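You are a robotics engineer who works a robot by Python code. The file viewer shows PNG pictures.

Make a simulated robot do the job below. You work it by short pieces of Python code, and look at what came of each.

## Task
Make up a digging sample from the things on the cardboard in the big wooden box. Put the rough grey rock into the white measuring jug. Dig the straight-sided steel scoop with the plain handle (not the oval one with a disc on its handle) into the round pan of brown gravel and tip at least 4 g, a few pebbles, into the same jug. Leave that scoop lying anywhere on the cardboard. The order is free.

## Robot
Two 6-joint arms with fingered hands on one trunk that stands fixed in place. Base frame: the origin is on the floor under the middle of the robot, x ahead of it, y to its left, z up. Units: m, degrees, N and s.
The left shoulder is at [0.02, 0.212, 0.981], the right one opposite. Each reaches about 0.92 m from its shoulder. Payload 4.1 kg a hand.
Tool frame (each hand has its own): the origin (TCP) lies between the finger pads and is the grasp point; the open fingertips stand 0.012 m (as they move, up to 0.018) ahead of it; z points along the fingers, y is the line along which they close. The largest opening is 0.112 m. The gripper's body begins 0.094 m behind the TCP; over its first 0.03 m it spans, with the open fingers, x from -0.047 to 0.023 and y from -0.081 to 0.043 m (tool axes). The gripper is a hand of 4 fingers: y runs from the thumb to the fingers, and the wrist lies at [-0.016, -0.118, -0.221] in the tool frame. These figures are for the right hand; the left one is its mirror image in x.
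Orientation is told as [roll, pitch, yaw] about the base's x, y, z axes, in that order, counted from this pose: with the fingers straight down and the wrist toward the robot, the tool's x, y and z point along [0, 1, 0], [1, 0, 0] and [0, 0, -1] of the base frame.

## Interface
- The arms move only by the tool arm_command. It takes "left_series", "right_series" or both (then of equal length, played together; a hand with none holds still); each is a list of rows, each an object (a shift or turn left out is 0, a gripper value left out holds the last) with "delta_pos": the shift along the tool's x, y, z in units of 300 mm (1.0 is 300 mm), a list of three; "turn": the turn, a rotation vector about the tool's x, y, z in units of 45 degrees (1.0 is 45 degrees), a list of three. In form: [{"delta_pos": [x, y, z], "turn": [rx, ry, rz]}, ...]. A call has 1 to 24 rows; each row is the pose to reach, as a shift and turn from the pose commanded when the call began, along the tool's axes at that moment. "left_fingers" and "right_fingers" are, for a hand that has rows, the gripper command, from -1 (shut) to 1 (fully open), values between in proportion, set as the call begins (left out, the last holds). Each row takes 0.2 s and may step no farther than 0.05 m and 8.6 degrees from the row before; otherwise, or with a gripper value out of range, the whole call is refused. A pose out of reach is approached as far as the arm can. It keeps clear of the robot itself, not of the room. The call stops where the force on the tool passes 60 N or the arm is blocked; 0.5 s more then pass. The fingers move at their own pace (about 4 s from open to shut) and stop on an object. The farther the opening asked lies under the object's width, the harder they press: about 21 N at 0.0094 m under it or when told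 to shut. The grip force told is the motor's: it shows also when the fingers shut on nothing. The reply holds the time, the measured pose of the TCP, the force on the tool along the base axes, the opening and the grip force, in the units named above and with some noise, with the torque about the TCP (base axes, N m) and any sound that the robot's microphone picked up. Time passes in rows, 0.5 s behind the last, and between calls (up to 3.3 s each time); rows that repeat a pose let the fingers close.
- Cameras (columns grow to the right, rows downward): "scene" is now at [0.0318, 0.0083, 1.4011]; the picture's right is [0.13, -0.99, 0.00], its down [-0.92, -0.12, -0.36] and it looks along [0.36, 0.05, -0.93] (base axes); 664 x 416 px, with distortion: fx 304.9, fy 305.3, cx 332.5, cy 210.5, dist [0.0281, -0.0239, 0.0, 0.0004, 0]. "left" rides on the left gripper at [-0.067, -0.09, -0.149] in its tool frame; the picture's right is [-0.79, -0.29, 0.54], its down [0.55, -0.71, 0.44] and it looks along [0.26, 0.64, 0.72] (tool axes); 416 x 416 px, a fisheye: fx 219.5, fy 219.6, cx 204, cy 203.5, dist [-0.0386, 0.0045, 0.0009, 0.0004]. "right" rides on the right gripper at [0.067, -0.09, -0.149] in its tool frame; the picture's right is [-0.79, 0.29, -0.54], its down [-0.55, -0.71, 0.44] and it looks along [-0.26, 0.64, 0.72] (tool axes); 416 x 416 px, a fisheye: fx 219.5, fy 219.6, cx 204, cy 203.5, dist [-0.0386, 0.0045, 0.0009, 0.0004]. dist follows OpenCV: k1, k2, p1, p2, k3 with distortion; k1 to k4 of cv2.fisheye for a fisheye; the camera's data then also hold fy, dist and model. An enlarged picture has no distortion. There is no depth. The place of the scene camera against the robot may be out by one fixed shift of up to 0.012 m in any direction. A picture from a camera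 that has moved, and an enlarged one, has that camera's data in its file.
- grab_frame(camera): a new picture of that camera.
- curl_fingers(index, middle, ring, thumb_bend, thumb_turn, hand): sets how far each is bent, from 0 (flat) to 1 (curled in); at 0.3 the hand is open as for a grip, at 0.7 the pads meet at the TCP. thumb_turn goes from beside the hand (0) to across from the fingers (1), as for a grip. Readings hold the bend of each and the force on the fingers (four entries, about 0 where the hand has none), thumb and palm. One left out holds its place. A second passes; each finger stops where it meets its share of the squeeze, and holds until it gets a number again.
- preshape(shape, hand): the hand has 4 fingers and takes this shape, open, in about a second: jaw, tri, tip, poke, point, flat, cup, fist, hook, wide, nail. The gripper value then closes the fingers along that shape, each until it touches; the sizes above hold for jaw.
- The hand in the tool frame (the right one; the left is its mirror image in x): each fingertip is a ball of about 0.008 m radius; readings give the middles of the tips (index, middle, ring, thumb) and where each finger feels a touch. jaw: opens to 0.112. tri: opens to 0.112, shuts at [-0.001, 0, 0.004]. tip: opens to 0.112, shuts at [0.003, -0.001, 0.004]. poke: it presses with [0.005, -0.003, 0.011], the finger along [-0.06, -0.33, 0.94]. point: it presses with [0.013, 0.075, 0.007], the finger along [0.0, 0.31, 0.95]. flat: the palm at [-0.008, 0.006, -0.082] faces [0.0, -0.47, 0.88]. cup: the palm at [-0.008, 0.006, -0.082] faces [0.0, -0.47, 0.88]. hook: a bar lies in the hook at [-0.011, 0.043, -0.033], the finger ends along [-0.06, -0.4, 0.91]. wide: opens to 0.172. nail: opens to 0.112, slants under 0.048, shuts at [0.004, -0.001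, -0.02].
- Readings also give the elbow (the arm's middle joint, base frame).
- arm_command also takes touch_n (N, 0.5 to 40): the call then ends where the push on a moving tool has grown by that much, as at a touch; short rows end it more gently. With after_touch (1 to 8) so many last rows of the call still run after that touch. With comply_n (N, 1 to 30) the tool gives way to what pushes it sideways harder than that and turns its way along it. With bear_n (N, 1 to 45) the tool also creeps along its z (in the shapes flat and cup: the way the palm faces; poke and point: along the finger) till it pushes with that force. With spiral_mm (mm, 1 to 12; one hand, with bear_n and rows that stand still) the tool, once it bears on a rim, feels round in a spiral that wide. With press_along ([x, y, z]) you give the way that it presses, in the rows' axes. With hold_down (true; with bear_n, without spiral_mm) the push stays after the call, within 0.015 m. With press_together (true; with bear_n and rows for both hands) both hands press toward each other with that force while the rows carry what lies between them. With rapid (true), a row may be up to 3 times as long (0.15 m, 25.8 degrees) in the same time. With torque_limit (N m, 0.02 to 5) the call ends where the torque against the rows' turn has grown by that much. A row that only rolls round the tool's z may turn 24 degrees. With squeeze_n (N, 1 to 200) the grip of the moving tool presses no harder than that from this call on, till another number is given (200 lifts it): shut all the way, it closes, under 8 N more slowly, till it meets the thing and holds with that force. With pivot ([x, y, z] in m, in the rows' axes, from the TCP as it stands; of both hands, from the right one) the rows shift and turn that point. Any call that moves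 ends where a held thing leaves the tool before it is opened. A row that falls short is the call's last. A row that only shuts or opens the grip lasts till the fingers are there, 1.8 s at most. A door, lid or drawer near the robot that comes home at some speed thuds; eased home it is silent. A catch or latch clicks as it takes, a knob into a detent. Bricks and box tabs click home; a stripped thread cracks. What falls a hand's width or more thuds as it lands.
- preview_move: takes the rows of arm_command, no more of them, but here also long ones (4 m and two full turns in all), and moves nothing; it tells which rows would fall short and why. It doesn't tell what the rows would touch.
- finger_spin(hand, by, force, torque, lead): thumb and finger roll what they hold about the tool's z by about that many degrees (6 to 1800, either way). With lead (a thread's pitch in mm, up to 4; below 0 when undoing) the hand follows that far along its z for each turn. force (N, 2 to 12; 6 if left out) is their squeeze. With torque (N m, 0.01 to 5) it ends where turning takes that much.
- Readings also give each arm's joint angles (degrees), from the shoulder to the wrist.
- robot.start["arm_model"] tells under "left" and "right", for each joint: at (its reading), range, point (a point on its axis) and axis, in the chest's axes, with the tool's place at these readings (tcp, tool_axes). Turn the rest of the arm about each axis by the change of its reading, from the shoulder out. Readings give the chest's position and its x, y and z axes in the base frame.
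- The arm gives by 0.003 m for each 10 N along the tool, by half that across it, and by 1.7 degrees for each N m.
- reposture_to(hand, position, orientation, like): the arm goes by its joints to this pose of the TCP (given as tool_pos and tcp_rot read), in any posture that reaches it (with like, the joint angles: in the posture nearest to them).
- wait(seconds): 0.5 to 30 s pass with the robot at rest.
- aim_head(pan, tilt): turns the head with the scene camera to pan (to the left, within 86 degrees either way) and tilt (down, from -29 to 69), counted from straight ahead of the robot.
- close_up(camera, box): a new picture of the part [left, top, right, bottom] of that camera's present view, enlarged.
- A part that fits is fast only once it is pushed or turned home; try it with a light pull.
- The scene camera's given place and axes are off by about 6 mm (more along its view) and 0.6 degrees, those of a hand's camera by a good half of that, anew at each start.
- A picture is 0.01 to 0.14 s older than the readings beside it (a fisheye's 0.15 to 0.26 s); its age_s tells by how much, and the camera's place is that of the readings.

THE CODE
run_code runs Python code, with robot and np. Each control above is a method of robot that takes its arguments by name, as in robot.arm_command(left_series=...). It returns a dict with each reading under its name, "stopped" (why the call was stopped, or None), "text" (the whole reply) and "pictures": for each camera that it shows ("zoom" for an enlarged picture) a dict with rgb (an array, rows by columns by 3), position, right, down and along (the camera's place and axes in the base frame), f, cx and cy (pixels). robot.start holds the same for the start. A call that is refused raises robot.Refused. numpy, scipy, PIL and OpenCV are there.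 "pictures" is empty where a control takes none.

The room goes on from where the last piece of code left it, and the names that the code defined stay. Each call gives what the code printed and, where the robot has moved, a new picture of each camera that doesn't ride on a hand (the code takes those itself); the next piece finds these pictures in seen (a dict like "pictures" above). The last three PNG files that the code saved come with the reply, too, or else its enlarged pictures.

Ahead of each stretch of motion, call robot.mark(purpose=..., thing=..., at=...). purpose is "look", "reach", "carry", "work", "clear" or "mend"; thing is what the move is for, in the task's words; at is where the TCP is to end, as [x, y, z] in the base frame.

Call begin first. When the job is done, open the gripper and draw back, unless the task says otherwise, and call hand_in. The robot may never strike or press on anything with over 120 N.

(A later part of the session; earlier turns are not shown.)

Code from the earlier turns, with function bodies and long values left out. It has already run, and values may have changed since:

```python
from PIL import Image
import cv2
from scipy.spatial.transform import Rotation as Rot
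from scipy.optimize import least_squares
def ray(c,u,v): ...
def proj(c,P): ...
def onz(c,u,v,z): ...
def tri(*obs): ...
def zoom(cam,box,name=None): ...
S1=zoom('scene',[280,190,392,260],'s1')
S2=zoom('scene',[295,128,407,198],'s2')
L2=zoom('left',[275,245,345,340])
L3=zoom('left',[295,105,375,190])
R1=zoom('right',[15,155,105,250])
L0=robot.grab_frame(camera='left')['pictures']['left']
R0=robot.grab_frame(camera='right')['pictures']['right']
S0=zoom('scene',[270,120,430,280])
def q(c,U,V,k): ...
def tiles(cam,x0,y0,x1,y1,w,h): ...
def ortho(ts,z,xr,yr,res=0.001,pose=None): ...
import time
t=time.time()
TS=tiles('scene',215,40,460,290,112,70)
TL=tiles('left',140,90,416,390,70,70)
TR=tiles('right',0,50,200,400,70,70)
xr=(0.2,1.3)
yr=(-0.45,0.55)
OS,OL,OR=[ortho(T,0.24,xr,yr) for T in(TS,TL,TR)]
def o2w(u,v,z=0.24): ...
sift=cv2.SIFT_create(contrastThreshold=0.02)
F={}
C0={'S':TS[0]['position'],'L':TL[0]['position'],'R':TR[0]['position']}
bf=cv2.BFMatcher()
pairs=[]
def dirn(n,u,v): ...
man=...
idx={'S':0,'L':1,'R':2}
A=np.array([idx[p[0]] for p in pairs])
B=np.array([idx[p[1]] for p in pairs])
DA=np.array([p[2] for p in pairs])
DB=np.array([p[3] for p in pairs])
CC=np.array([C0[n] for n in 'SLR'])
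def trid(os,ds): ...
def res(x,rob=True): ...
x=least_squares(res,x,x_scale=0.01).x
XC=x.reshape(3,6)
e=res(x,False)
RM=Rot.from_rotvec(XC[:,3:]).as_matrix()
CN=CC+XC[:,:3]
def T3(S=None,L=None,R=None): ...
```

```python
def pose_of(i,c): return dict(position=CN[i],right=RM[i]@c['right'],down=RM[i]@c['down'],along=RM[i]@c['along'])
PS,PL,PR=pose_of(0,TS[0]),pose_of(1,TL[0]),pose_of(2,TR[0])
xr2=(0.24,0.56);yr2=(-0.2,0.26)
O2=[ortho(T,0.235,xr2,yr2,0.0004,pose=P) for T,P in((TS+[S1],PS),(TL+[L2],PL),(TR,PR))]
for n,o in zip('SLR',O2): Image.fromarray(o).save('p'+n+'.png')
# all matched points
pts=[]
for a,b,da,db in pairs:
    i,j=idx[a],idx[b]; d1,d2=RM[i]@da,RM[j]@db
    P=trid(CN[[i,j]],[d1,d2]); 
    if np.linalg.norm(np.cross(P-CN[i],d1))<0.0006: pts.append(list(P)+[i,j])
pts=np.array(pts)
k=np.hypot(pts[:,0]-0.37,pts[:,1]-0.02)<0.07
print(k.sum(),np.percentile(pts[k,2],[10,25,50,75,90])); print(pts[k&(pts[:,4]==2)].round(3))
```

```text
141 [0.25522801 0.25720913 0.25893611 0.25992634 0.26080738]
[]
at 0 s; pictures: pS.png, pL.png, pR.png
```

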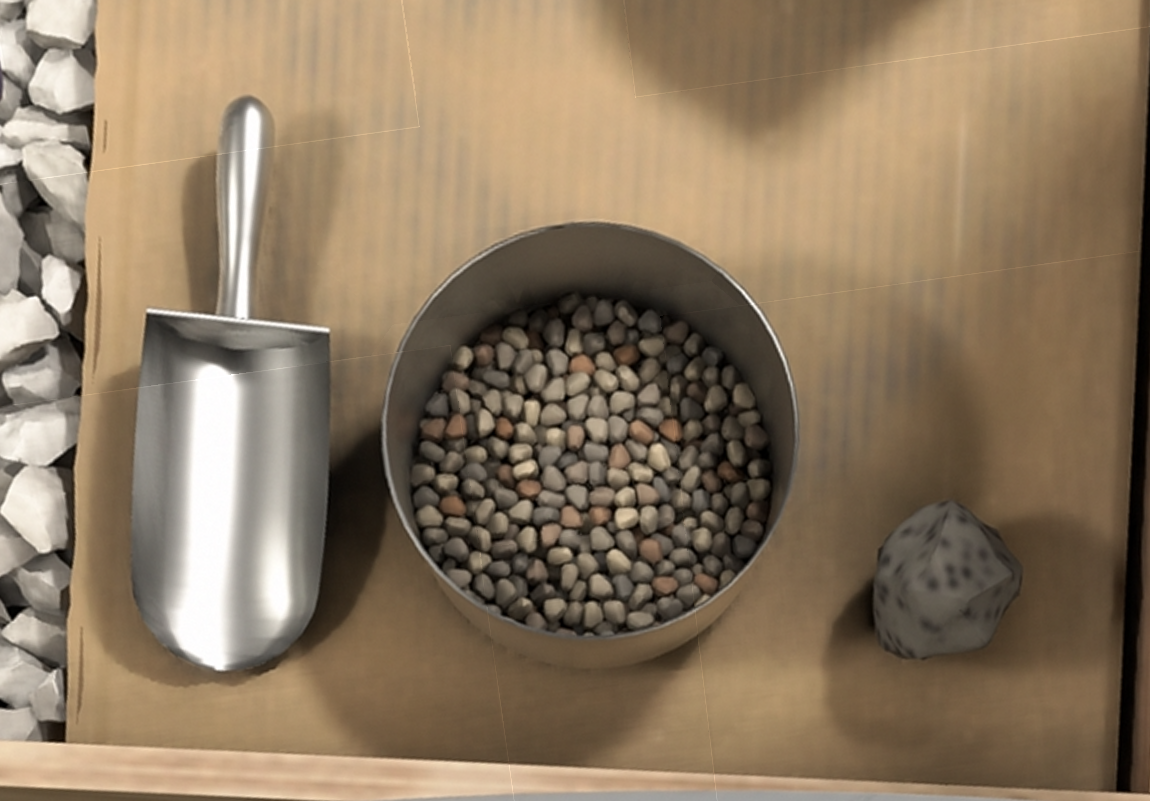

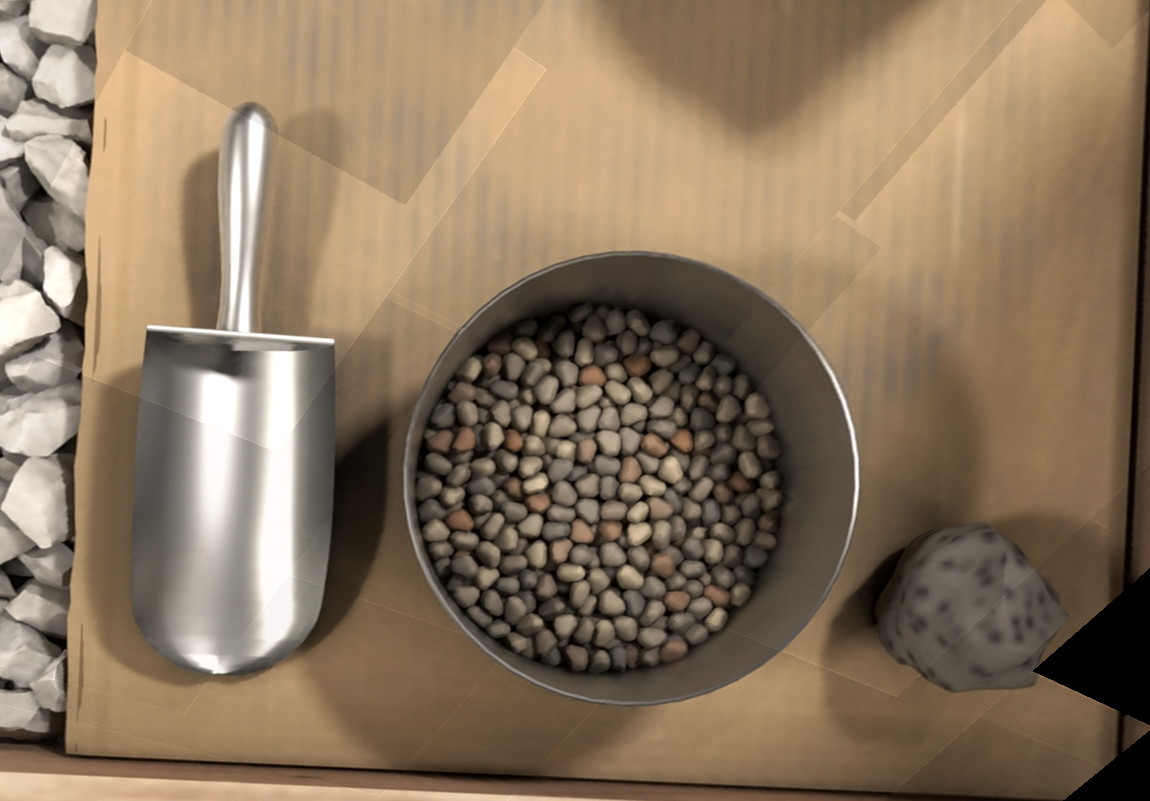

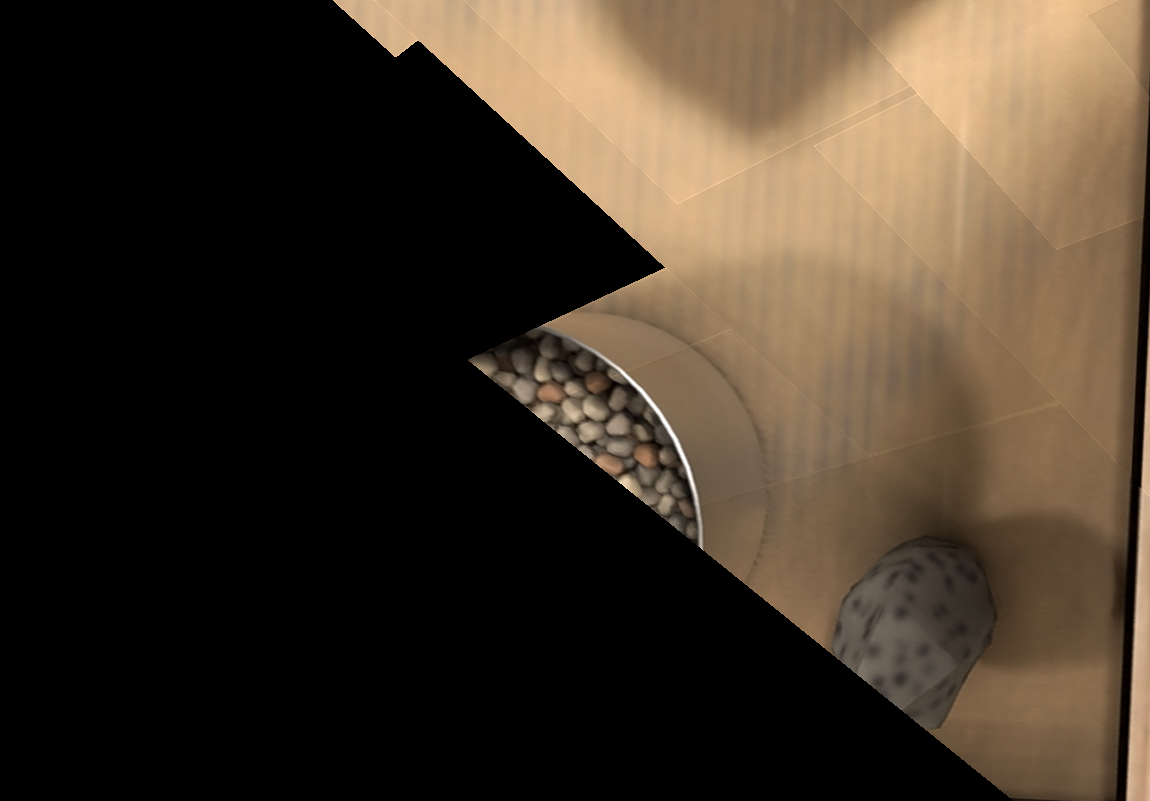

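```python
def w2(u,v): return np.array([xr2[1]-v*0.0004,yr2[1]-u*0.0004,0.235])
def T2(S=None,L=None,R=None):
    m=(S,L,R);ii=[i for i in range(3) if m[i]]
    ds=[w2(*m[i])-CN[i] for i in ii]; ds=[d/np.linalg.norm(d) for d in ds]; P=trid(CN[ii],ds)
    return P.round(4),[round(float(np.linalg.norm(np.cross(P-CN[i],d))),4) for i,d in zip(ii,ds)]
def at2(i,u,v,z):
    d=w2(u,v)-CN[i]; return CN[i]+d*(z-CN[i][2])/d[2]
print('backL',T2((147,310),(147,326)));print('backR',T2((330,330),(334,341)))
print('handle end ctr',T2((247,122),(249,129)));print('handle end',T2((248,95),(251,102)))
print('tip',T2((222,671),(222,675)))
print('peb',T2((626,354),(637,366),(597,382)),T2((582,364),(593,375),(551,392)),T2((670,430),(681,440),(646,454)))
print('pan ctr',T2((591,429),(632,478)))
zc=T2((591,429),(632,478))[0][2]
print('pan dia S',np.linalg.norm(at2(0,383,429,zc)-at2(0,799,429,zc)),'L',np.linalg.norm(at2(1,404,478,zc)-at2(1,860,478,zc)), 'R edge',at2(2,702,545,zc))
print('rock ctr',T2((947,581),(970,608),(913,635)))
print('rock corner',T2((1022,567),(1068,615)))
print('rock top corner',T2((1012,572),(1062,618),(957,662)))
print('jug ctr',T3((666,580),(732,579),(611,626)))
zc=T3((666,580),(732,579),(611,626))[0][2]
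def at1(i,u,v,z):
    d=RM[i]@dirn('SLR'[i],u,v); return (CN[i]+d*(z-CN[i][2])/d[2]).round(4)
print(at1(0,598,580,zc),at1(0,735,580,zc),at1(0,666,511,zc),at1(0,672,661,zc))
print('spout',T3((673,661),(739,673),(620,721)))
print('jug base',at1(1,602,680,.235),at1(1,652,731,.235),at1(2,711,680,.235))
print('near wall',at1(0,400,1030,.27),at1(0,735,1046,.27),at1(1,400,1052,.27))
print('oval scoop',T3((398,709),(403,727)),T3((376,490),(383,509),(379,515)))
Z=zoom('scene',[360,236,390,262],'z1');Z2=zoom('right',[0,305,35,360],'z2');Z3=zoom('left',[385,230,416,275],'z3')
```

```text
backL (array([0.423 , 0.1952, 0.2723]), [0.0001, 0.0001])
backR (array([0.4197, 0.1258, 0.2591]), [0.0002, 0.0002])
handle end ctr (array([0.4994, 0.1578, 0.2633]), [0.0003, 0.0003])
handle end (array([0.5081, 0.1568, 0.2678]), [0.0002, 0.0002])
tip (array([0.2904, 0.1706, 0.2402]), [0.0001, 0.0001])
peb (array([0.4105, 0.0097, 0.2578]), [0.0003, 0.0003, 0.0001]) (array([0.4067, 0.0269, 0.2584]), [0.0, 0.0, 0.0]) (array([ 0.3822, -0.0077,  0.2545]), [0.0002, 0.0001, 0.0002])
pan ctr (array([0.3639, 0.023 , 0.3142]), [0.0002, 0.0002])
pan dia S 0.1550625614140963 L 0.1555834439296479 R edge [ 0.3633175 -0.0544629  0.3142   ]
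rock ctr (array([ 0.3181, -0.114 ,  0.2688]), [0.0013, 0.0012, 0.0006])
rock corner (array([ 0.3175, -0.1401,  0.2893]), [0.0019, 0.0019])
rock top corner (array([ 0.3157, -0.136 ,  0.292 ]), [0.0012, 0.0011, 0.0002])
jug ctr (array([ 0.6225, -0.1048,  0.3777]), [0.0003, 0.0003, 0.0001])
[ 0.6224 -0.0451  0.3777] [ 0.6229 -0.165   0.3777] [ 0.6826 -0.1046  0.3777] [ 0.5523 -0.1099  0.3777]
spout (array([ 0.553 , -0.1109,  0.3764]), [0.0001, 0.0003, 0.0002])
jug base [ 0.6241 -0.0539  0.235 ] [ 0.5728 -0.1041  0.235 ] [ 0.6211 -0.1549  0.235 ]
near wall [0.2509 0.1405 0.27  ] [ 0.2358 -0.1843  0.27  ] [0.2555 0.1463 0.27  ]
oval scoop (array([0.5776, 0.1462, 0.2328]), [0.0, 0.0]) (array([0.7766, 0.1643, 0.2588]), [0.0007, 0.0004, 0.0003])
at 0 s; pictures: z1.png, z2.png, z3.png
```

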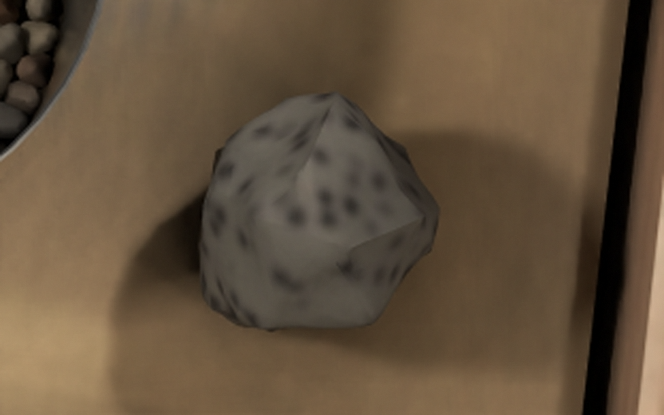

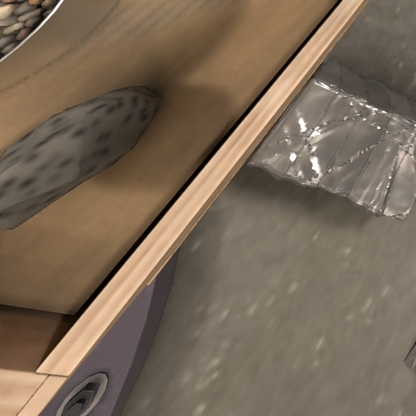

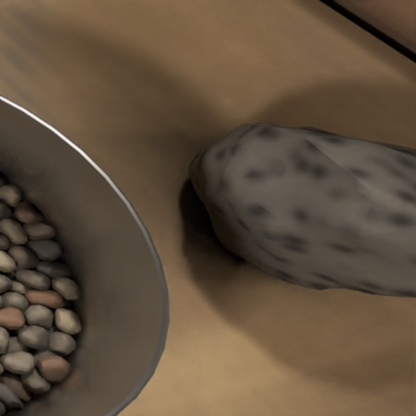

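```python
H1=zoom('scene',[435,110,515,180],'h1')
H2=zoom('right',[150,130,350,340]);Image.fromarray(H2['rgb']).resize((832,832),Image.BICUBIC).save('h2.png')
AM=robot.start['arm_model']; CH=np.array(robot.start['chest position'])
R00=np.array([[0,1,0],[1,0,0],[0,0,-1.]]).T
def Rrpy(r,p,y): return Rot.from_euler('xyz',[r,p,y],degrees=True).as_matrix()@R00
def rpyR(R): return Rot.from_matrix(R@R00.T).as_euler('xyz',degrees=True)
def fk(h,qq,full=False):
    m=AM[h];R=np.eye(3);t=np.zeros(3);P=[]
    for a,p,q0,qi in zip(m['axis'],m['point'],m['at'],qq):
        a=np.array(a,float);p=np.array(p)
        P.append(R@p+t+CH)
        if np.linalg.norm(a)<0.5: continue
        Ri=Rot.from_rotvec(a/np.linalg.norm(a)*np.radians(qi-q0)).as_matrix()
        t=t+R@(p-Ri@p);R=R@Ri
    out=(R@np.array(m['tcp'])+t+CH,R@np.array(m['tool_axes']).T)
    return out+(np.array(P),) if full else out
def ik(h,p,R,q0):
    ii=[0,1,3,4,5,6];rg=np.array(AM[h]['range'])[ii]
    def f(x):
        qq=np.zeros(7);qq[ii]=x;pp,RR=fk(h,qq)
        return np.r_[(pp-p)*100,Rot.from_matrix(RR@R.T).as_rotvec()*20]
    s=least_squares(f,np.clip(np.array(q0)[ii],rg[:,0]+.1,rg[:,1]-.1),bounds=(rg[:,0],rg[:,1]))
    qq=np.zeros(7);qq[ii]=s.x;return qq.round(1),round(float(np.linalg.norm(s.fun)),3)
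np.set_printoptions(suppress=True,precision=4,linewidth=160)
def Rsc(yaw,down): # left hand: yaw, and nose-down about tool y
    return Rrpy(0,0,yaw)@Rot.from_euler('y',down,degrees=True).as_matrix()
print(-Rsc(-90,50)[:,0])
ql=AM['left']['at']
for nm,p,R in [('grip',[0.47,0.16,0.26],Rsc(-93,0)),('grip lean',[0.47,0.16,0.26],Rsc(-93,-10))]+[('dig%d'%y,np.array([0.364,0.023,0.25])+0.18*Rsc(y,50)[:,0],Rsc(y,50)) for y in(-90,-60,-30,0)]+[('pour%d %d'%(y,d),np.array([0.62,-0.105,0.4])+0.18*Rsc(y,d)[:,0],Rsc(y,d)) for y in(0,20,40,60) for d in(-5,50)]:
    s=ik('left',np.array(p),R,ql);print(nm,np.array(p),s,fk('left',s[0],1)[2][5])
qr=AM['right']['at']
for y in (-45,0,45,90):
  for p in([0.318,-0.114,0.27],[0.62,-0.105,0.34]):
    s=ik('right',np.array(p),Rrpy(0,0,y),qr);print(y,p,s,fk('right',s[0],1)[2][5])
```

```text
[-0.6428 -0.     -0.766 ]
grip [0.47 0.16 0.26] (array([  32.8,  118. ,    0. ,   35.7, -155.5,  -34.9,   33.1]), 2.437) [0.4637 0.2696 0.501 ]
grip lean [0.47 0.16 0.26] (array([  31.5,  118. ,    0. ,   31.8, -163.6,  -40.1,   46.7]), 4.386) [0.4767 0.2643 0.5121]
dig-90 [0.4797 0.023  0.3879] (array([  5.5, 107.9,   0. ,  92.6, -29.9, -63.6, -96.8]), 0.0) [0.3208 0.1411 0.5429]
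dig-60 [0.4642 0.0809 0.3879] (array([ -3.3, 112.9,   0. ,  91.5,   1.2, -80.6, -86.1]), 0.0) [0.2673 0.1037 0.5429]
dig-30 [0.4219 0.1232 0.3879] (array([-15. , 117.8,   0. ,  82.4,  36.7, -82. , -71.4]), 0.0) [0.2395 0.0447 0.5427]
dig0 [0.364  0.1387 0.3879] (array([-21.3, 118. ,   0. ,  72.2,  70.2, -75.7, -67.5]), 0.806) [ 0.2504 -0.0155  0.5537]
pour0 -5 [0.62   0.0743 0.3843] (array([  1.3, 107. ,   0. ,  39.2,  68.8, -12. , -78.6]), 0.0) [0.502  0.1102 0.6037]
pour0 50 [0.62   0.0107 0.5379] (array([ -25.5,  118. ,    0. ,    6.4,   96.2,  -68.7, -136. ]), 0.784) [ 0.4937 -0.1401  0.6976]
pour20 -5 [0.5587 0.0635 0.3843] (array([ -7. , 105.5,   0. ,  57.7,  56.8, -34.5, -39.3]), 0.0) [0.4353 0.0566 0.6033]
pour20 50 [0.5804 0.0037 0.5379] (array([ -26.9,  118. ,    0. ,    4.5,  103.9,  -81.3, -127.7]), 3.019) [ 0.49   -0.1578  0.7131]
pour40 -5 [0.5047 0.0324 0.3843] (array([-15.2, 108.7,   0. ,  58.2,  75.5, -46.2, -29.9]), 0.0) [ 0.3911 -0.016   0.6034]
pour40 50 [ 0.5456 -0.0164  0.5379] (array([ -27.3,  117.8,    0. ,    2. ,  112.9,  -92. , -117.7]), 5.529) [ 0.4929 -0.168   0.7323]
pour60 -5 [ 0.4647 -0.0153  0.3843] (array([-23.1, 114.6,   0. ,  46.5, 100.2, -55.7, -29.4]), 0.0) [ 0.3741 -0.0998  0.603 ]
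pour60 50 [ 0.5198 -0.0471  0.5379] (array([ -26.3,  115.8,    0. ,    2.5,  124.8,  -99.6, -103.5]), 8.09) [ 0.5051 -0.1678  0.7564]
-45 [0.318, -0.114, 0.27] (array([ -3.7, 118. ,   0. ,  76.1,  54.3, -53.7,  -4.4]), 3.475) [ 0.2504 -0.069   0.5265]
-45 [0.62, -0.105, 0.34] (array([ -0. , 118. ,   0. ,  19.5,  97.9, -38.6, -74.2]), 2.703) [ 0.5018 -0.0559  0.5786]
0 [0.318, -0.114, 0.27] (array([ 10.7, 118. ,   0. ,  88.5,   9.1, -64.3, -24.2]), 1.602) [ 0.2143 -0.1443  0.5051]
0 [0.62, -0.105, 0.34] (array([   8.2,  116.7,    0. ,   21.2,   99.9,  -10.8, -119. ]), 0.0) [ 0.5017 -0.1211  0.5614]
45 [0.318, -0.114, 0.27] (array([ 24.3, 112.9,   0. ,  90.3, -23.7, -46.3, -54. ]), 0.0) [ 0.2462 -0.209   0.4914]
45 [0.62, -0.105, 0.34] (array([  17.5,  118. ,    0. ,   29.9, -120.6,  -16.8,   57.6]), 0.496) [ 0.5413 -0.1989  0.563 ]
90 [0.318, -0.114, 0.27] (array([ 27.3, 109.3,   0. ,  84.3, -69.9, -16. , -49.2]), 0.0) [ 0.3345 -0.2321  0.4915]
90 [0.62, -0.105, 0.34] (array([  19.8,  117.7,    0. ,   19.8, -152.8,  -39.9,   49.4]), 5.611) [ 0.556  -0.2114  0.5887]
at 0 s; pictures: h1.png, h2.png
```

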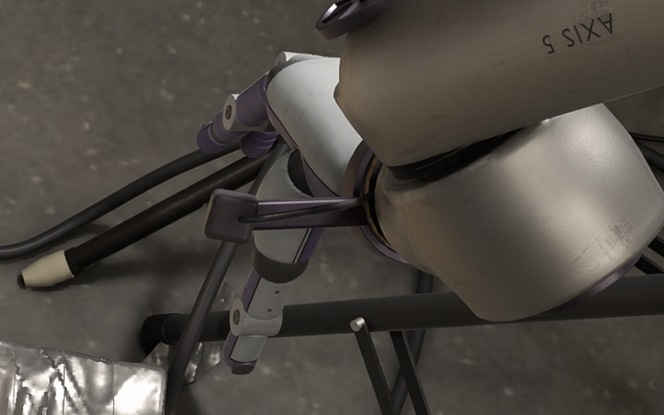

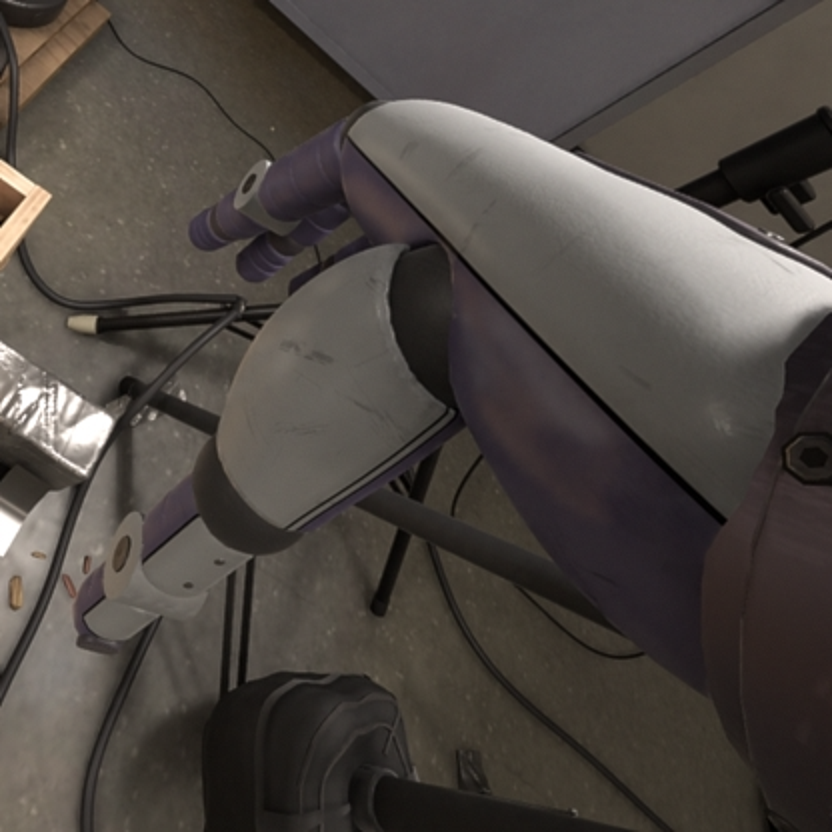

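```python
def wik(h,w):
    def f(x): return (fk(h,[x[0],x[1],0,x[2],0,0,0],1)[2][5]-w)*100
    s=least_squares(f,[5,100,70],bounds=([-129,-84,-20],[129,160,147]));return s.x.round(1),np.linalg.norm(s.fun)
WL=np.array([0.016,-0.118,-0.221]);WR=WL*[-1,1,1]
def mg(h,p,R):
    x,e=wik(h,np.array(p)+R@(WL if h=='left' else WR)); return x if e<0.05 else None
ex=lambda a:Rot.from_euler('x',a,degrees=True).as_matrix()
ey=lambda a:Rot.from_euler('y',a,degrees=True).as_matrix()
ez=lambda a:Rot.from_euler('z',a,degrees=True).as_matrix()
for h,yaw in(('left',-93),('left',87),('right',87),('right',-93)):
    print(h,yaw,'rows: tilt about tool x; cols lean about y -20..20')
    for a in(-30,-20,-10,0,10,20,30):
        print(a,[ (lambda m: None if m is None else (float(m[1]),float(m[2])))(mg(h,[0.455,0.16,0.258],Rrpy(0,0,yaw)@ex(a)@ey(b))) for b in(-20,-10,0,10,20)], (Rrpy(0,0,yaw)@ex(a)@WL).round(3))
```

```text
left -93 rows: tilt about tool x; cols lean about y -20..20
-30 [None, None, None, None, None] [0.027 0.212 0.132]
-20 [None, None, None, None, None] [0.026 0.185 0.167]
-10 [None, None, None, None, None] [0.024 0.154 0.197]
0 [None, None, None, (123.5, 22.9), (117.7, 41.6)] [0.022 0.117 0.221]
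10 [None, None, None, (116.7, 41.4), (114.4, 52.5)] [0.02  0.077 0.238]
20 [None, None, (123.1, 24.7), (115.6, 47.6), (114.0, 57.5)] [0.018 0.034 0.248]
30 [None, None, (124.3, 25.8), (117.2, 48.0), (115.5, 58.2)] [ 0.016 -0.009  0.25 ]
left 87 rows: tilt about tool x; cols lean about y -20..20
-30 [None, None, None, None, None] [-0.027 -0.212  0.132]
-20 [None, None, None, None, None] [-0.026 -0.185  0.167]
-10 [None, None, None, None, None] [-0.024 -0.154  0.197]
0 [(131.5, 39.7), (132.5, 29.7), None, None, None] [-0.022 -0.117  0.221]
10 [(124.0, 53.1), (123.2, 46.9), (126.6, 32.0), None, None] [-0.02  -0.077  0.238]
20 [(119.1, 60.1), (118.1, 54.5), (120.0, 42.9), None, None] [-0.018 -0.034  0.248]
30 [(116.0, 62.9), (115.1, 57.1), (116.9, 46.0), (128.8, 12.9), None] [-0.016  0.009  0.25 ]
right 87 rows: tilt about tool x; cols lean about y -20..20
-30 [None, None, None, None, None] [-0.027 -0.212  0.132]
-20 [None, None, None, None, None] [-0.026 -0.185  0.167]
-10 [None, None, None, None, None] [-0.024 -0.154  0.197]
0 [None, None, None, None, None] [-0.022 -0.117  0.221]
10 [None, None, None, None, None] [-0.02  -0.077  0.238]
20 [None, None, None, None, None] [-0.018 -0.034  0.248]
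30 [None, None, None, None, None] [-0.016  0.009  0.25 ]
right -93 rows: tilt about tool x; cols lean about y -20..20
-30 [None, None, None, None, None] [0.027 0.212 0.132]
-20 [None, None, None, None, None] [0.026 0.185 0.167]
-10 [None, None, None, None, None] [0.024 0.154 0.197]
0 [None, None, None, None, None] [0.022 0.117 0.221]
10 [None, None, None, None, None] [0.02  0.077 0.238]
20 [None, None, None, None, None] [0.018 0.034 0.248]
30 [None, None, None, None, None] [ 0.016 -0.009  0.25 ]
at 0 s; pictures: none, as the robot has not moved
```

```python
from scipy.spatial.transform import Slerp
from scipy.interpolate import PchipInterpolator, CubicSpline
CMD={'left':(np.array([0.4251,0.1853,0.6271]),Rrpy(0,0,0)),'right':(np.array([0.5715,-0.3092,0.5998]),Rrpy(0,0,0))}
LAST=robot.start
def meas(h,r=None):
    r=r or LAST; return np.array(r[h+'_tool_pos']),Rrpy(*r[h+'_tcp_rot'])
def rows_of(h,poses):
    p0,R0=CMD[h]
    return [dict(delta_pos=(R0.T@(p-p0)/0.3).tolist(),turn=(np.degrees(Rot.from_matrix(R0.T@R).as_rotvec())/45).tolist()) for p,R in poses]
def path(h,wps,step=0.035,ang=6.5,n=None,start=None,ease=True):
    p0,R0=start or CMD[h]
    P=np.array([p0]+[np.array(w[0],float) for w in wps]); V=np.array([np.zeros(3)]+[Rot.from_matrix(R0.T@w[1]).as_rotvec() for w in wps])
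    d=np.maximum(np.linalg.norm(np.diff(P,axis=0),axis=1)/step,np.degrees(np.linalg.norm(np.diff(V,axis=0),axis=1))/ang)+1e-6
    s=np.r_[0,np.cumsum(d)]; f=PchipInterpolator(s,np.c_[P,V])
    n=n or max(2,int(np.ceil(s[-1]*(1.3 if ease else 1))))
    t=np.arange(1,n+1)/n
    if ease:
        a=0.22; u=np.where(t<a,t*t/(2*a),np.where(t>1-a,1-a-(1-t)**2/(2*a),t-a/2))/(1-a)
    else: u=t
    X=f(u*s[-1]); return [(x[:3],R0@Rot.from_rotvec(x[3:]).as_matrix()) for x in X]
def show(h,r):
    print('t',r.get('time_s'),'stopped',r['stopped'])
    for k in r:
        if (k.startswith(h) and 'elbow' not in k) or 'sound' in k: print('  ',k,r[k])
def run(h,poses,gap=None,**kw):
    global LAST
    a={h+'_series':rows_of(h,poses)}
    if gap is not None: a[h+'_fingers']=float(np.clip(gap/0.056-1,-1,1))
    r=robot.arm_command(**a,**kw); LAST=r
    if r['stopped'] or 'comply_n' in kw or 'bear_n' in kw or np.linalg.norm(meas(h,r)[0]-poses[-1][0])>0.005: CMD[h]=meas(h,r); print('resync; off by',(CMD[h][0]-poses[-1][0]))
    else: CMD[h]=poses[-1]
    show(h,r); 
    for l in r['text'].split('\n'):
        if not l.startswith(('left_','right_','chest','head','time')): print('  |',l)
    return r
def prev(h,poses): return robot.preview_move(**{h+'_series':rows_of(h,poses)})['text']
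for y in (15,20,25,30,35):
    print(y,mg('right',[0.316,-0.11,0.264],Rrpy(0,0,y)),mg('right',[0.62,-0.10,0.335],Rrpy(0,0,y)))
for y in(-20,-10,0,10,20):
    print(y,[mg('right',[0.62,-0.10,z],Rrpy(0,0,y)) for z in(0.34,0.32,0.30)])
Rk=Rrpy(0,0,28)
print(prev('right',[(np.array([0.316,-0.11,0.37]),Rk),(np.array([0.316,-0.11,0.262]),Rk),(np.array([0.33,-0.11,0.43]),Rk),(np.array([0.62,-0.10,0.43]),Rrpy(0,0,15)),(np.array([0.62,-0.10,0.335]),Rrpy(0,0,15))]))
```

```text
15 [ 15.7 119.9  86.5] [  2.5 117.2  30.8]
20 [ 17.6 119.   86.3] [  3.5 118.   27.7]
25 [ 19.2 118.1  86. ] [  4.4 119.8  22.1]
30 [ 20.6 117.2  85.5] None
35 [ 21.6 116.4  84.8] None
-20 [array([ -5.6, 121. ,  27. ]), None, None]
-10 [array([ -3.4, 117.6,  33.9]), None, None]
0 [array([ -1. , 115.9,  36.4]), array([ -0.2, 125.8,  16.2]), None]
10 [array([  1.2, 115.3,  35.7]), array([  2. , 126.3,  12.9]), None]
20 [array([  3.3, 116. ,  31.7]), None, None]
right hand would fall short: row 5 (row 5: the arm can't take that pose from this posture; short by 0.045 m and 0.0 degrees; no clear posture reaches the last pose from here)
right fingertips at the last pose, as now bent (base frame): [[0.677, -0.072, 0.331], [0.684, -0.094, 0.331], [0.69, -0.116, 0.335], [0.558, -0.116, 0.333]]
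at 0 s; pictures: scene
```

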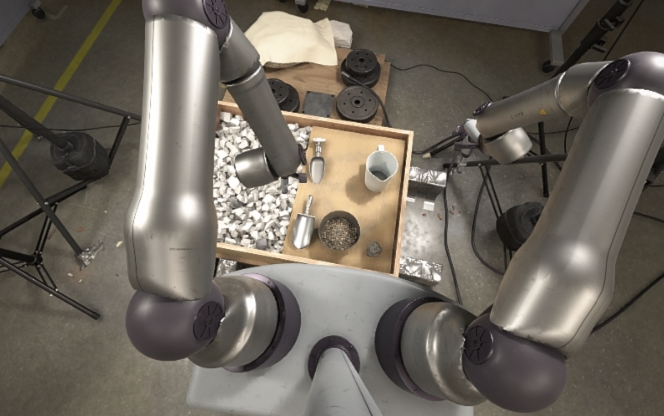

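```python
pre=[(np.array([0.316,-0.11,0.37]),Rk),(np.array([0.33,-0.11,0.43]),Rk)]
for rpy in [(0,0,-10),(0,0,-5),(0,0,0),(0,0,5),(0,0,10),(0,5,0),(0,10,0),(0,-5,0),(0,-10,0),(5,0,-10),(5,5,-10),(-5,0,15)]:
    R=Rrpy(*rpy); zs=(0.43,0.38,0.36,0.35,0.34,0.33,0.32)
    t=prev('right',pre+[(np.array([0.615,-0.098,z]),R) for z in zs])
    print(rpy,t.split('\n')[0][:230])
    qq=[10,100,0,60,20,-30,-40]
    for z in (0.43,0.36,0.34):
        qq,e=ik('right',np.array([0.615,-0.098,z]),R,qq);print('     ',z,qq,e)
```

```text
(0, 0, -10) right hand would fall short: row 8, 9 (row 8: joint 2 at its end (1 is at the shoulder); short by 0.007 m and 0.0 degrees; no clear posture reaches the last pose from here)
      0.43 [ -2.7  98.7   0.   53.3  66.8 -25.8 -66.9] 0.0
      0.36 [  1.8 112.2   0.   31.4  79.9 -21.  -85.3] 0.0
      0.34 [  4.1 117.8   0.   21.   90.9 -19.2 -99. ] 0.0
(0, 0, -5) right hand would fall short: row 8, 9 (row 8: joint 2 at its end (1 is at the shoulder); short by 0.003 m and 0.0 degrees; no clear posture reaches the last pose from here)
      0.43 [ -2.1  98.1   0.   54.6  61.8 -23.1 -66.5] 0.0
      0.36 [  2.6 111.4   0.   32.7  76.8 -17.7 -86.9] 0.0
      0.34 [   5.1  116.8    0.    22.7   89.9  -15.6 -102.6] 0.0
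(0, 0, 0) right hand would fall short: row 9 (row 9: joint 2 at its end (1 is at the shoulder); short by 0.011 m and 0.0 degrees; no clear posture reaches the last pose from here)
      0.43 [ -1.6  97.5   0.   55.7  56.5 -20.4 -65.8] 0.0
      0.36 [  3.5 110.8   0.   33.4  75.  -14.2 -89.7] 0.0
      0.34 [   6.5  116.1    0.    23.5   91.9  -11.8 -109.5] 0.0
(0, 0, 5) right hand would fall short: row 9 (row 9: joint 2 at its end (1 is at the shoulder); short by 0.01 m and 0.0 degrees; no clear posture reaches the last pose from here)
      0.43 [ -1.   97.1   0.   56.5  50.7 -17.7 -64.7] 0.0
      0.36 [  4.7 110.4   0.   33.4  75.7 -10.4 -95.5] 0.0
      0.34 [   8.7  115.7    0.    23.8  100.1   -7.7 -123.2] 0.0
(0, 0, 10) right hand would fall short: row 9 (row 9: joint 2 at its end (1 is at the shoulder); short by 0.01 m and 0.0 degrees; no clear posture reaches the last pose from here)
      0.43 [ -0.5  96.8   0.   57.3  43.9 -15.1 -62.5] 0.0
      0.36 [   7.   110.2    0.    32.6   84.9   -5.9 -110.5] 0.0
      0.34 [  12.2  115.5    0.    24.8  120.9   -3.1 -150.6] 0.0
(0, 5, 0) right hand would fall short: row 8, 9 (row 8: joint 2 at its end (1 is at the shoulder); short by 0.008 m and 0.0 degrees; no clear posture reaches the last pose from here)
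      0.43 [   1.9   97.6    0.    48.8   88.1  -15.9 -100.6] 0.0
      0.36 [   7.6  111.9    0.    27.5  112.5  -13.7 -130.6] 0.0
      0.34 [  10.   118.     0.    17.8  126.6  -14.  -146.8] 0.082
(0, 10, 0) right hand would fall short: row 7, 8, 9 (row 7: joint 2 at its end (1 is at the shoulder); short by 0.011 m and 0.0 degrees; no clear posture reaches the last pose from here)
      0.43 [   4.7   98.5    0.    44.1  115.7  -17.2 -130.4] 0.0
      0.36 [   9.4  115.     0.    19.7  137.1  -19.5 -156.7] 0.0
      0.34 [  10.7  118.     0.    16.4  138.5  -18.  -159. ] 0.799
(0, -5, 0) right hand would fall short: row 9 (row 9: joint 2 at its end (1 is at the shoulder); short by 0.01 m and 0.0 degrees; no clear posture reaches the last pose from here)
      0.43 [ -3.1  98.1   0.   62.2  37.3 -28.6 -45.2] 0.0
      0.36 [  0.4 111.    0.   41.6  42.5 -21.8 -54.4] 0.0
      0.34 [  1.9 115.8   0.   31.9  49.4 -17.8 -63.1] 0.0
(0, -10, 0) right hand would fall short: row 9 (row 9: joint 2 at its end (1 is at the shoulder); short by 0.011 m and 0.0 degrees; no clear posture reaches the last pose from here)
      0.43 [ -3.4  99.1   0.   66.7  27.3 -37.2 -34.9] 0.0
      0.36 [ -0.2 111.8   0.   47.   27.8 -30.5 -39.2] 0.0
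      0.34 [  0.8 116.3   0.   38.5  29.6 -26.9 -42.4] 0.0
(5, 0, -10) right hand would fall short: row 9 (row 9: joint 2 at its end (1 is at the shoulder); short by 0.011 m and 0.0 degrees; no clear posture reaches the last pose from here)
      0.43 [ -1.7  97.7   0.   56.5  56.4 -22.9 -54.4] 0.0
      0.36 [  2.9 110.9   0.   34.7  70.8 -17.  -73.9] 0.0
      0.34 [  5.4 116.    0.   24.9  84.1 -14.4 -89.8] 0.0
(5, 5, -10) right hand would fall short: row 8, 9 (row 8: joint 2 at its end (1 is at the shoulder); short by 0.006 m and 0.0 degrees; no clear posture reaches the last pose from here)
      0.43 [  1.5  97.5   0.   50.3  82.6 -17.5 -83.2] 0.0
      0.36 [   7.   111.4    0.    28.9  104.7  -14.6 -110.8] 0.0
      0.34 [   9.5  117.5    0.    18.9  119.4  -14.6 -127.9] 0.0
(-5, 0, 15) right hand would fall short: row 9 (row 9: joint 2 at its end (1 is at the shoulder); short by 0.011 m and 0.0 degrees; no clear posture reaches the last pose from here)
      0.43 [ -1.3  97.1   0.   57.   46.3 -16.4 -71.2] 0.0
      0.36 [   5.1  110.4    0.    33.    78.    -8.  -109. ] 0.0
      0.34 [   9.9  115.7    0.    23.9  109.4   -5.1 -144.5] 0.0
at 0 s; pictures: scene
```

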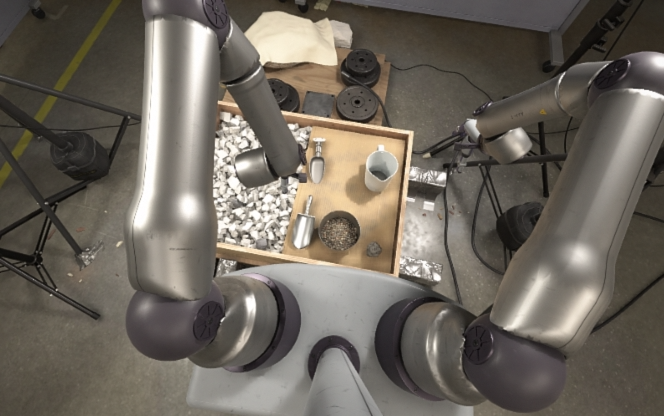

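```python
Rk=Rrpy(0,0,30)
rock=np.array([0.318,-0.114,0.266])
pg=rock+Rk@np.array([0.006,0,0])
robot.mark(purpose='reach',thing='rough grey rock',at=pg.tolist())
ps=path('right',[(pg+[0.03,-0.02,0.16],Rrpy(0,0,26)),(pg+[0,0,0.085],Rk)])
print(len(ps),prev('right',ps))
r=run('right',ps,gap=0.082)
G=robot.grab_frame(camera='right')['pictures']['right'];Image.fromarray(G['rgb']).resize((832,832),Image.BICUBIC).save('g.png')
u,v=proj(G,rock)[0];print(u,v)
GZ=zoom('right',[int(u-40),int(v-40),int(u+40),int(v+40)]);Image.fromarray(GZ['rgb']).resize((832,832),Image.BICUBIC).save('gz.png');print(proj(GZ,rock)*2)
```

```text
16 every row is in reach
right fingertips at the last pose, as now bent (base frame): [[0.363, -0.067, 0.347], [0.376, -0.086, 0.347], [0.387, -0.106, 0.351], [0.259, -0.141, 0.349]]
t 3.6 stopped None
   right_tool_pos [0.3147, -0.1075, 0.3507]
   right_tcp_rot [-0.1, 0.1, 30.2]
   right_force [0.3, -0.4, 0.5]
   right_wrist_torque [-0.03, 0.01, 0.02]
   right_finger_gap 0.0804
   right_gripper_force 0.1
   right_shape jaw
   right_bend [0.41, 0.4, 0.4, 0.42, 0.99]
   right_finger forces [0.0, 0.1, 0.0, 0.0, 0.0, 0.1]
   right_fingertips [[0.0092, 0.0473, 0.0035], [-0.0114, 0.0489, 0.0043], [-0.0332, 0.0486, -0.0005], [-0.0005, -0.0493, 0.0033]]
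   right_joint angles [13.5, 106.2, 0.0, 109.3, -8.2, -66.3, -43.9]
   right joints allow a turn about the tool's z of [240.0, -70.0]
  | right joints allow a turn about the tool's z of: [240.0, -70.0]
168.0049548086753 271.1370760647197
[[451.0585 370.0546]]
at 4 s; pictures: scene, g.png, gz.png
```

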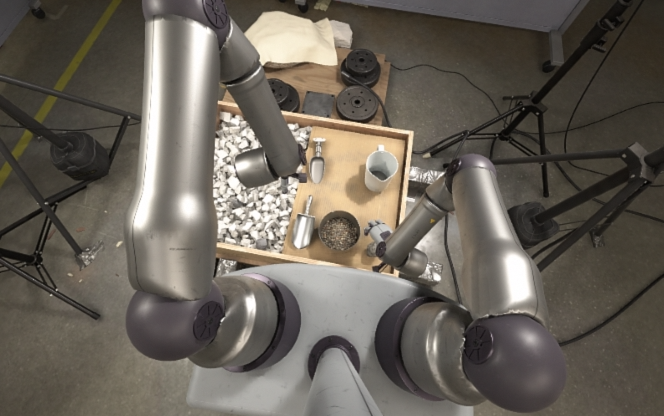

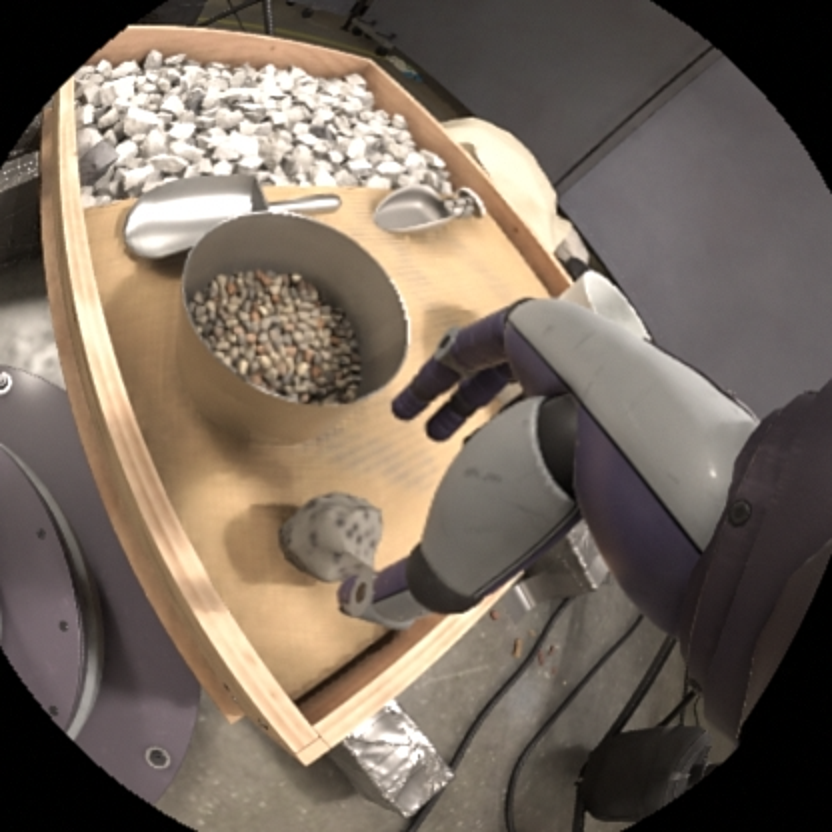

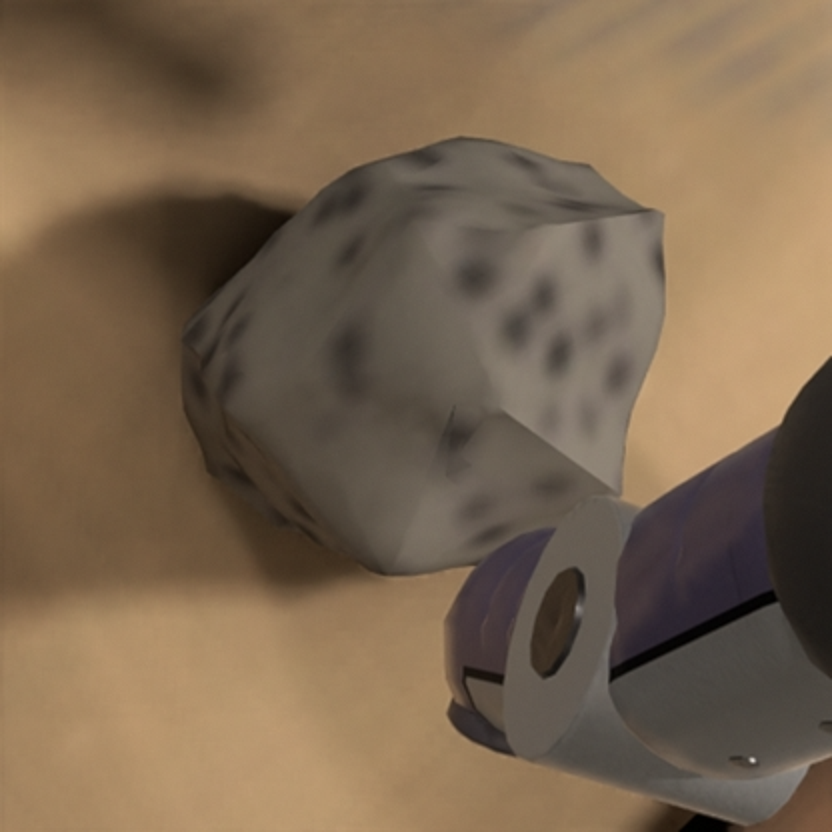

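```python
GS=zoom('right',[55,55,175,175]);Image.fromarray(GS['rgb']).resize((1248,1248),Image.BICUBIC).save('gs.png')
GS2=zoom('right',[115,72,175,132]);Image.fromarray(GS2['rgb']).resize((832,832),Image.BICUBIC).save('gs2.png')
GP=zoom('right',[82,100,212,230])
# camera mount corrections in tool frame
def fixcam(c,h):
    i=1 if h=='left' else 2; c0=(TL if i==1 else TR)[0]
    A0=np.array([c0['right'],c0['down'],c0['along']]).T; A1=np.array([c['right'],c['down'],c['along']]).T
    M=A1@A0.T; An=M@RM[i]@A0
    d=dict(c); d.update(position=c['position']+M@XC[i,:3],right=An[:,0],down=An[:,1],along=An[:,2]); return d
def fixS(c): d=dict(c); d.update(PS); return d
# visual hull
sil={0:[(948,501),(962,504),(990,528),(1022,567),(1020,585),(1000,620),(985,648),(925,658),(900,658),(880,640),(873,600),(879,548),(900,525),(925,505)],
1:[(935,528),(985,523),(1020,548),(1045,580),(1068,615),(1040,665),(1035,686),(950,691),(900,662),(880,635),(876,605),(900,555)],
2:[(925,536),(955,540),(985,565),(997,618),(940,728),(880,730),(832,680),(832,640),(842,598),(890,552)]}
silG=[(462,137),(585,162),(640,208),(664,213),(664,315),(628,420),(622,490),(560,560),(480,568),(385,575),(290,530),(208,475),(183,400),(183,330),(295,213),(345,170)]
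from matplotlib.path import Path as MP
```

```text
Traceback (most recent call last):
  File "code14", line 17, in <module>
    from matplotlib.path import Path as MP
ModuleNotFoundError: No module named 'matplotlib'
at 4 s; pictures: gs.png, gs2.png
```

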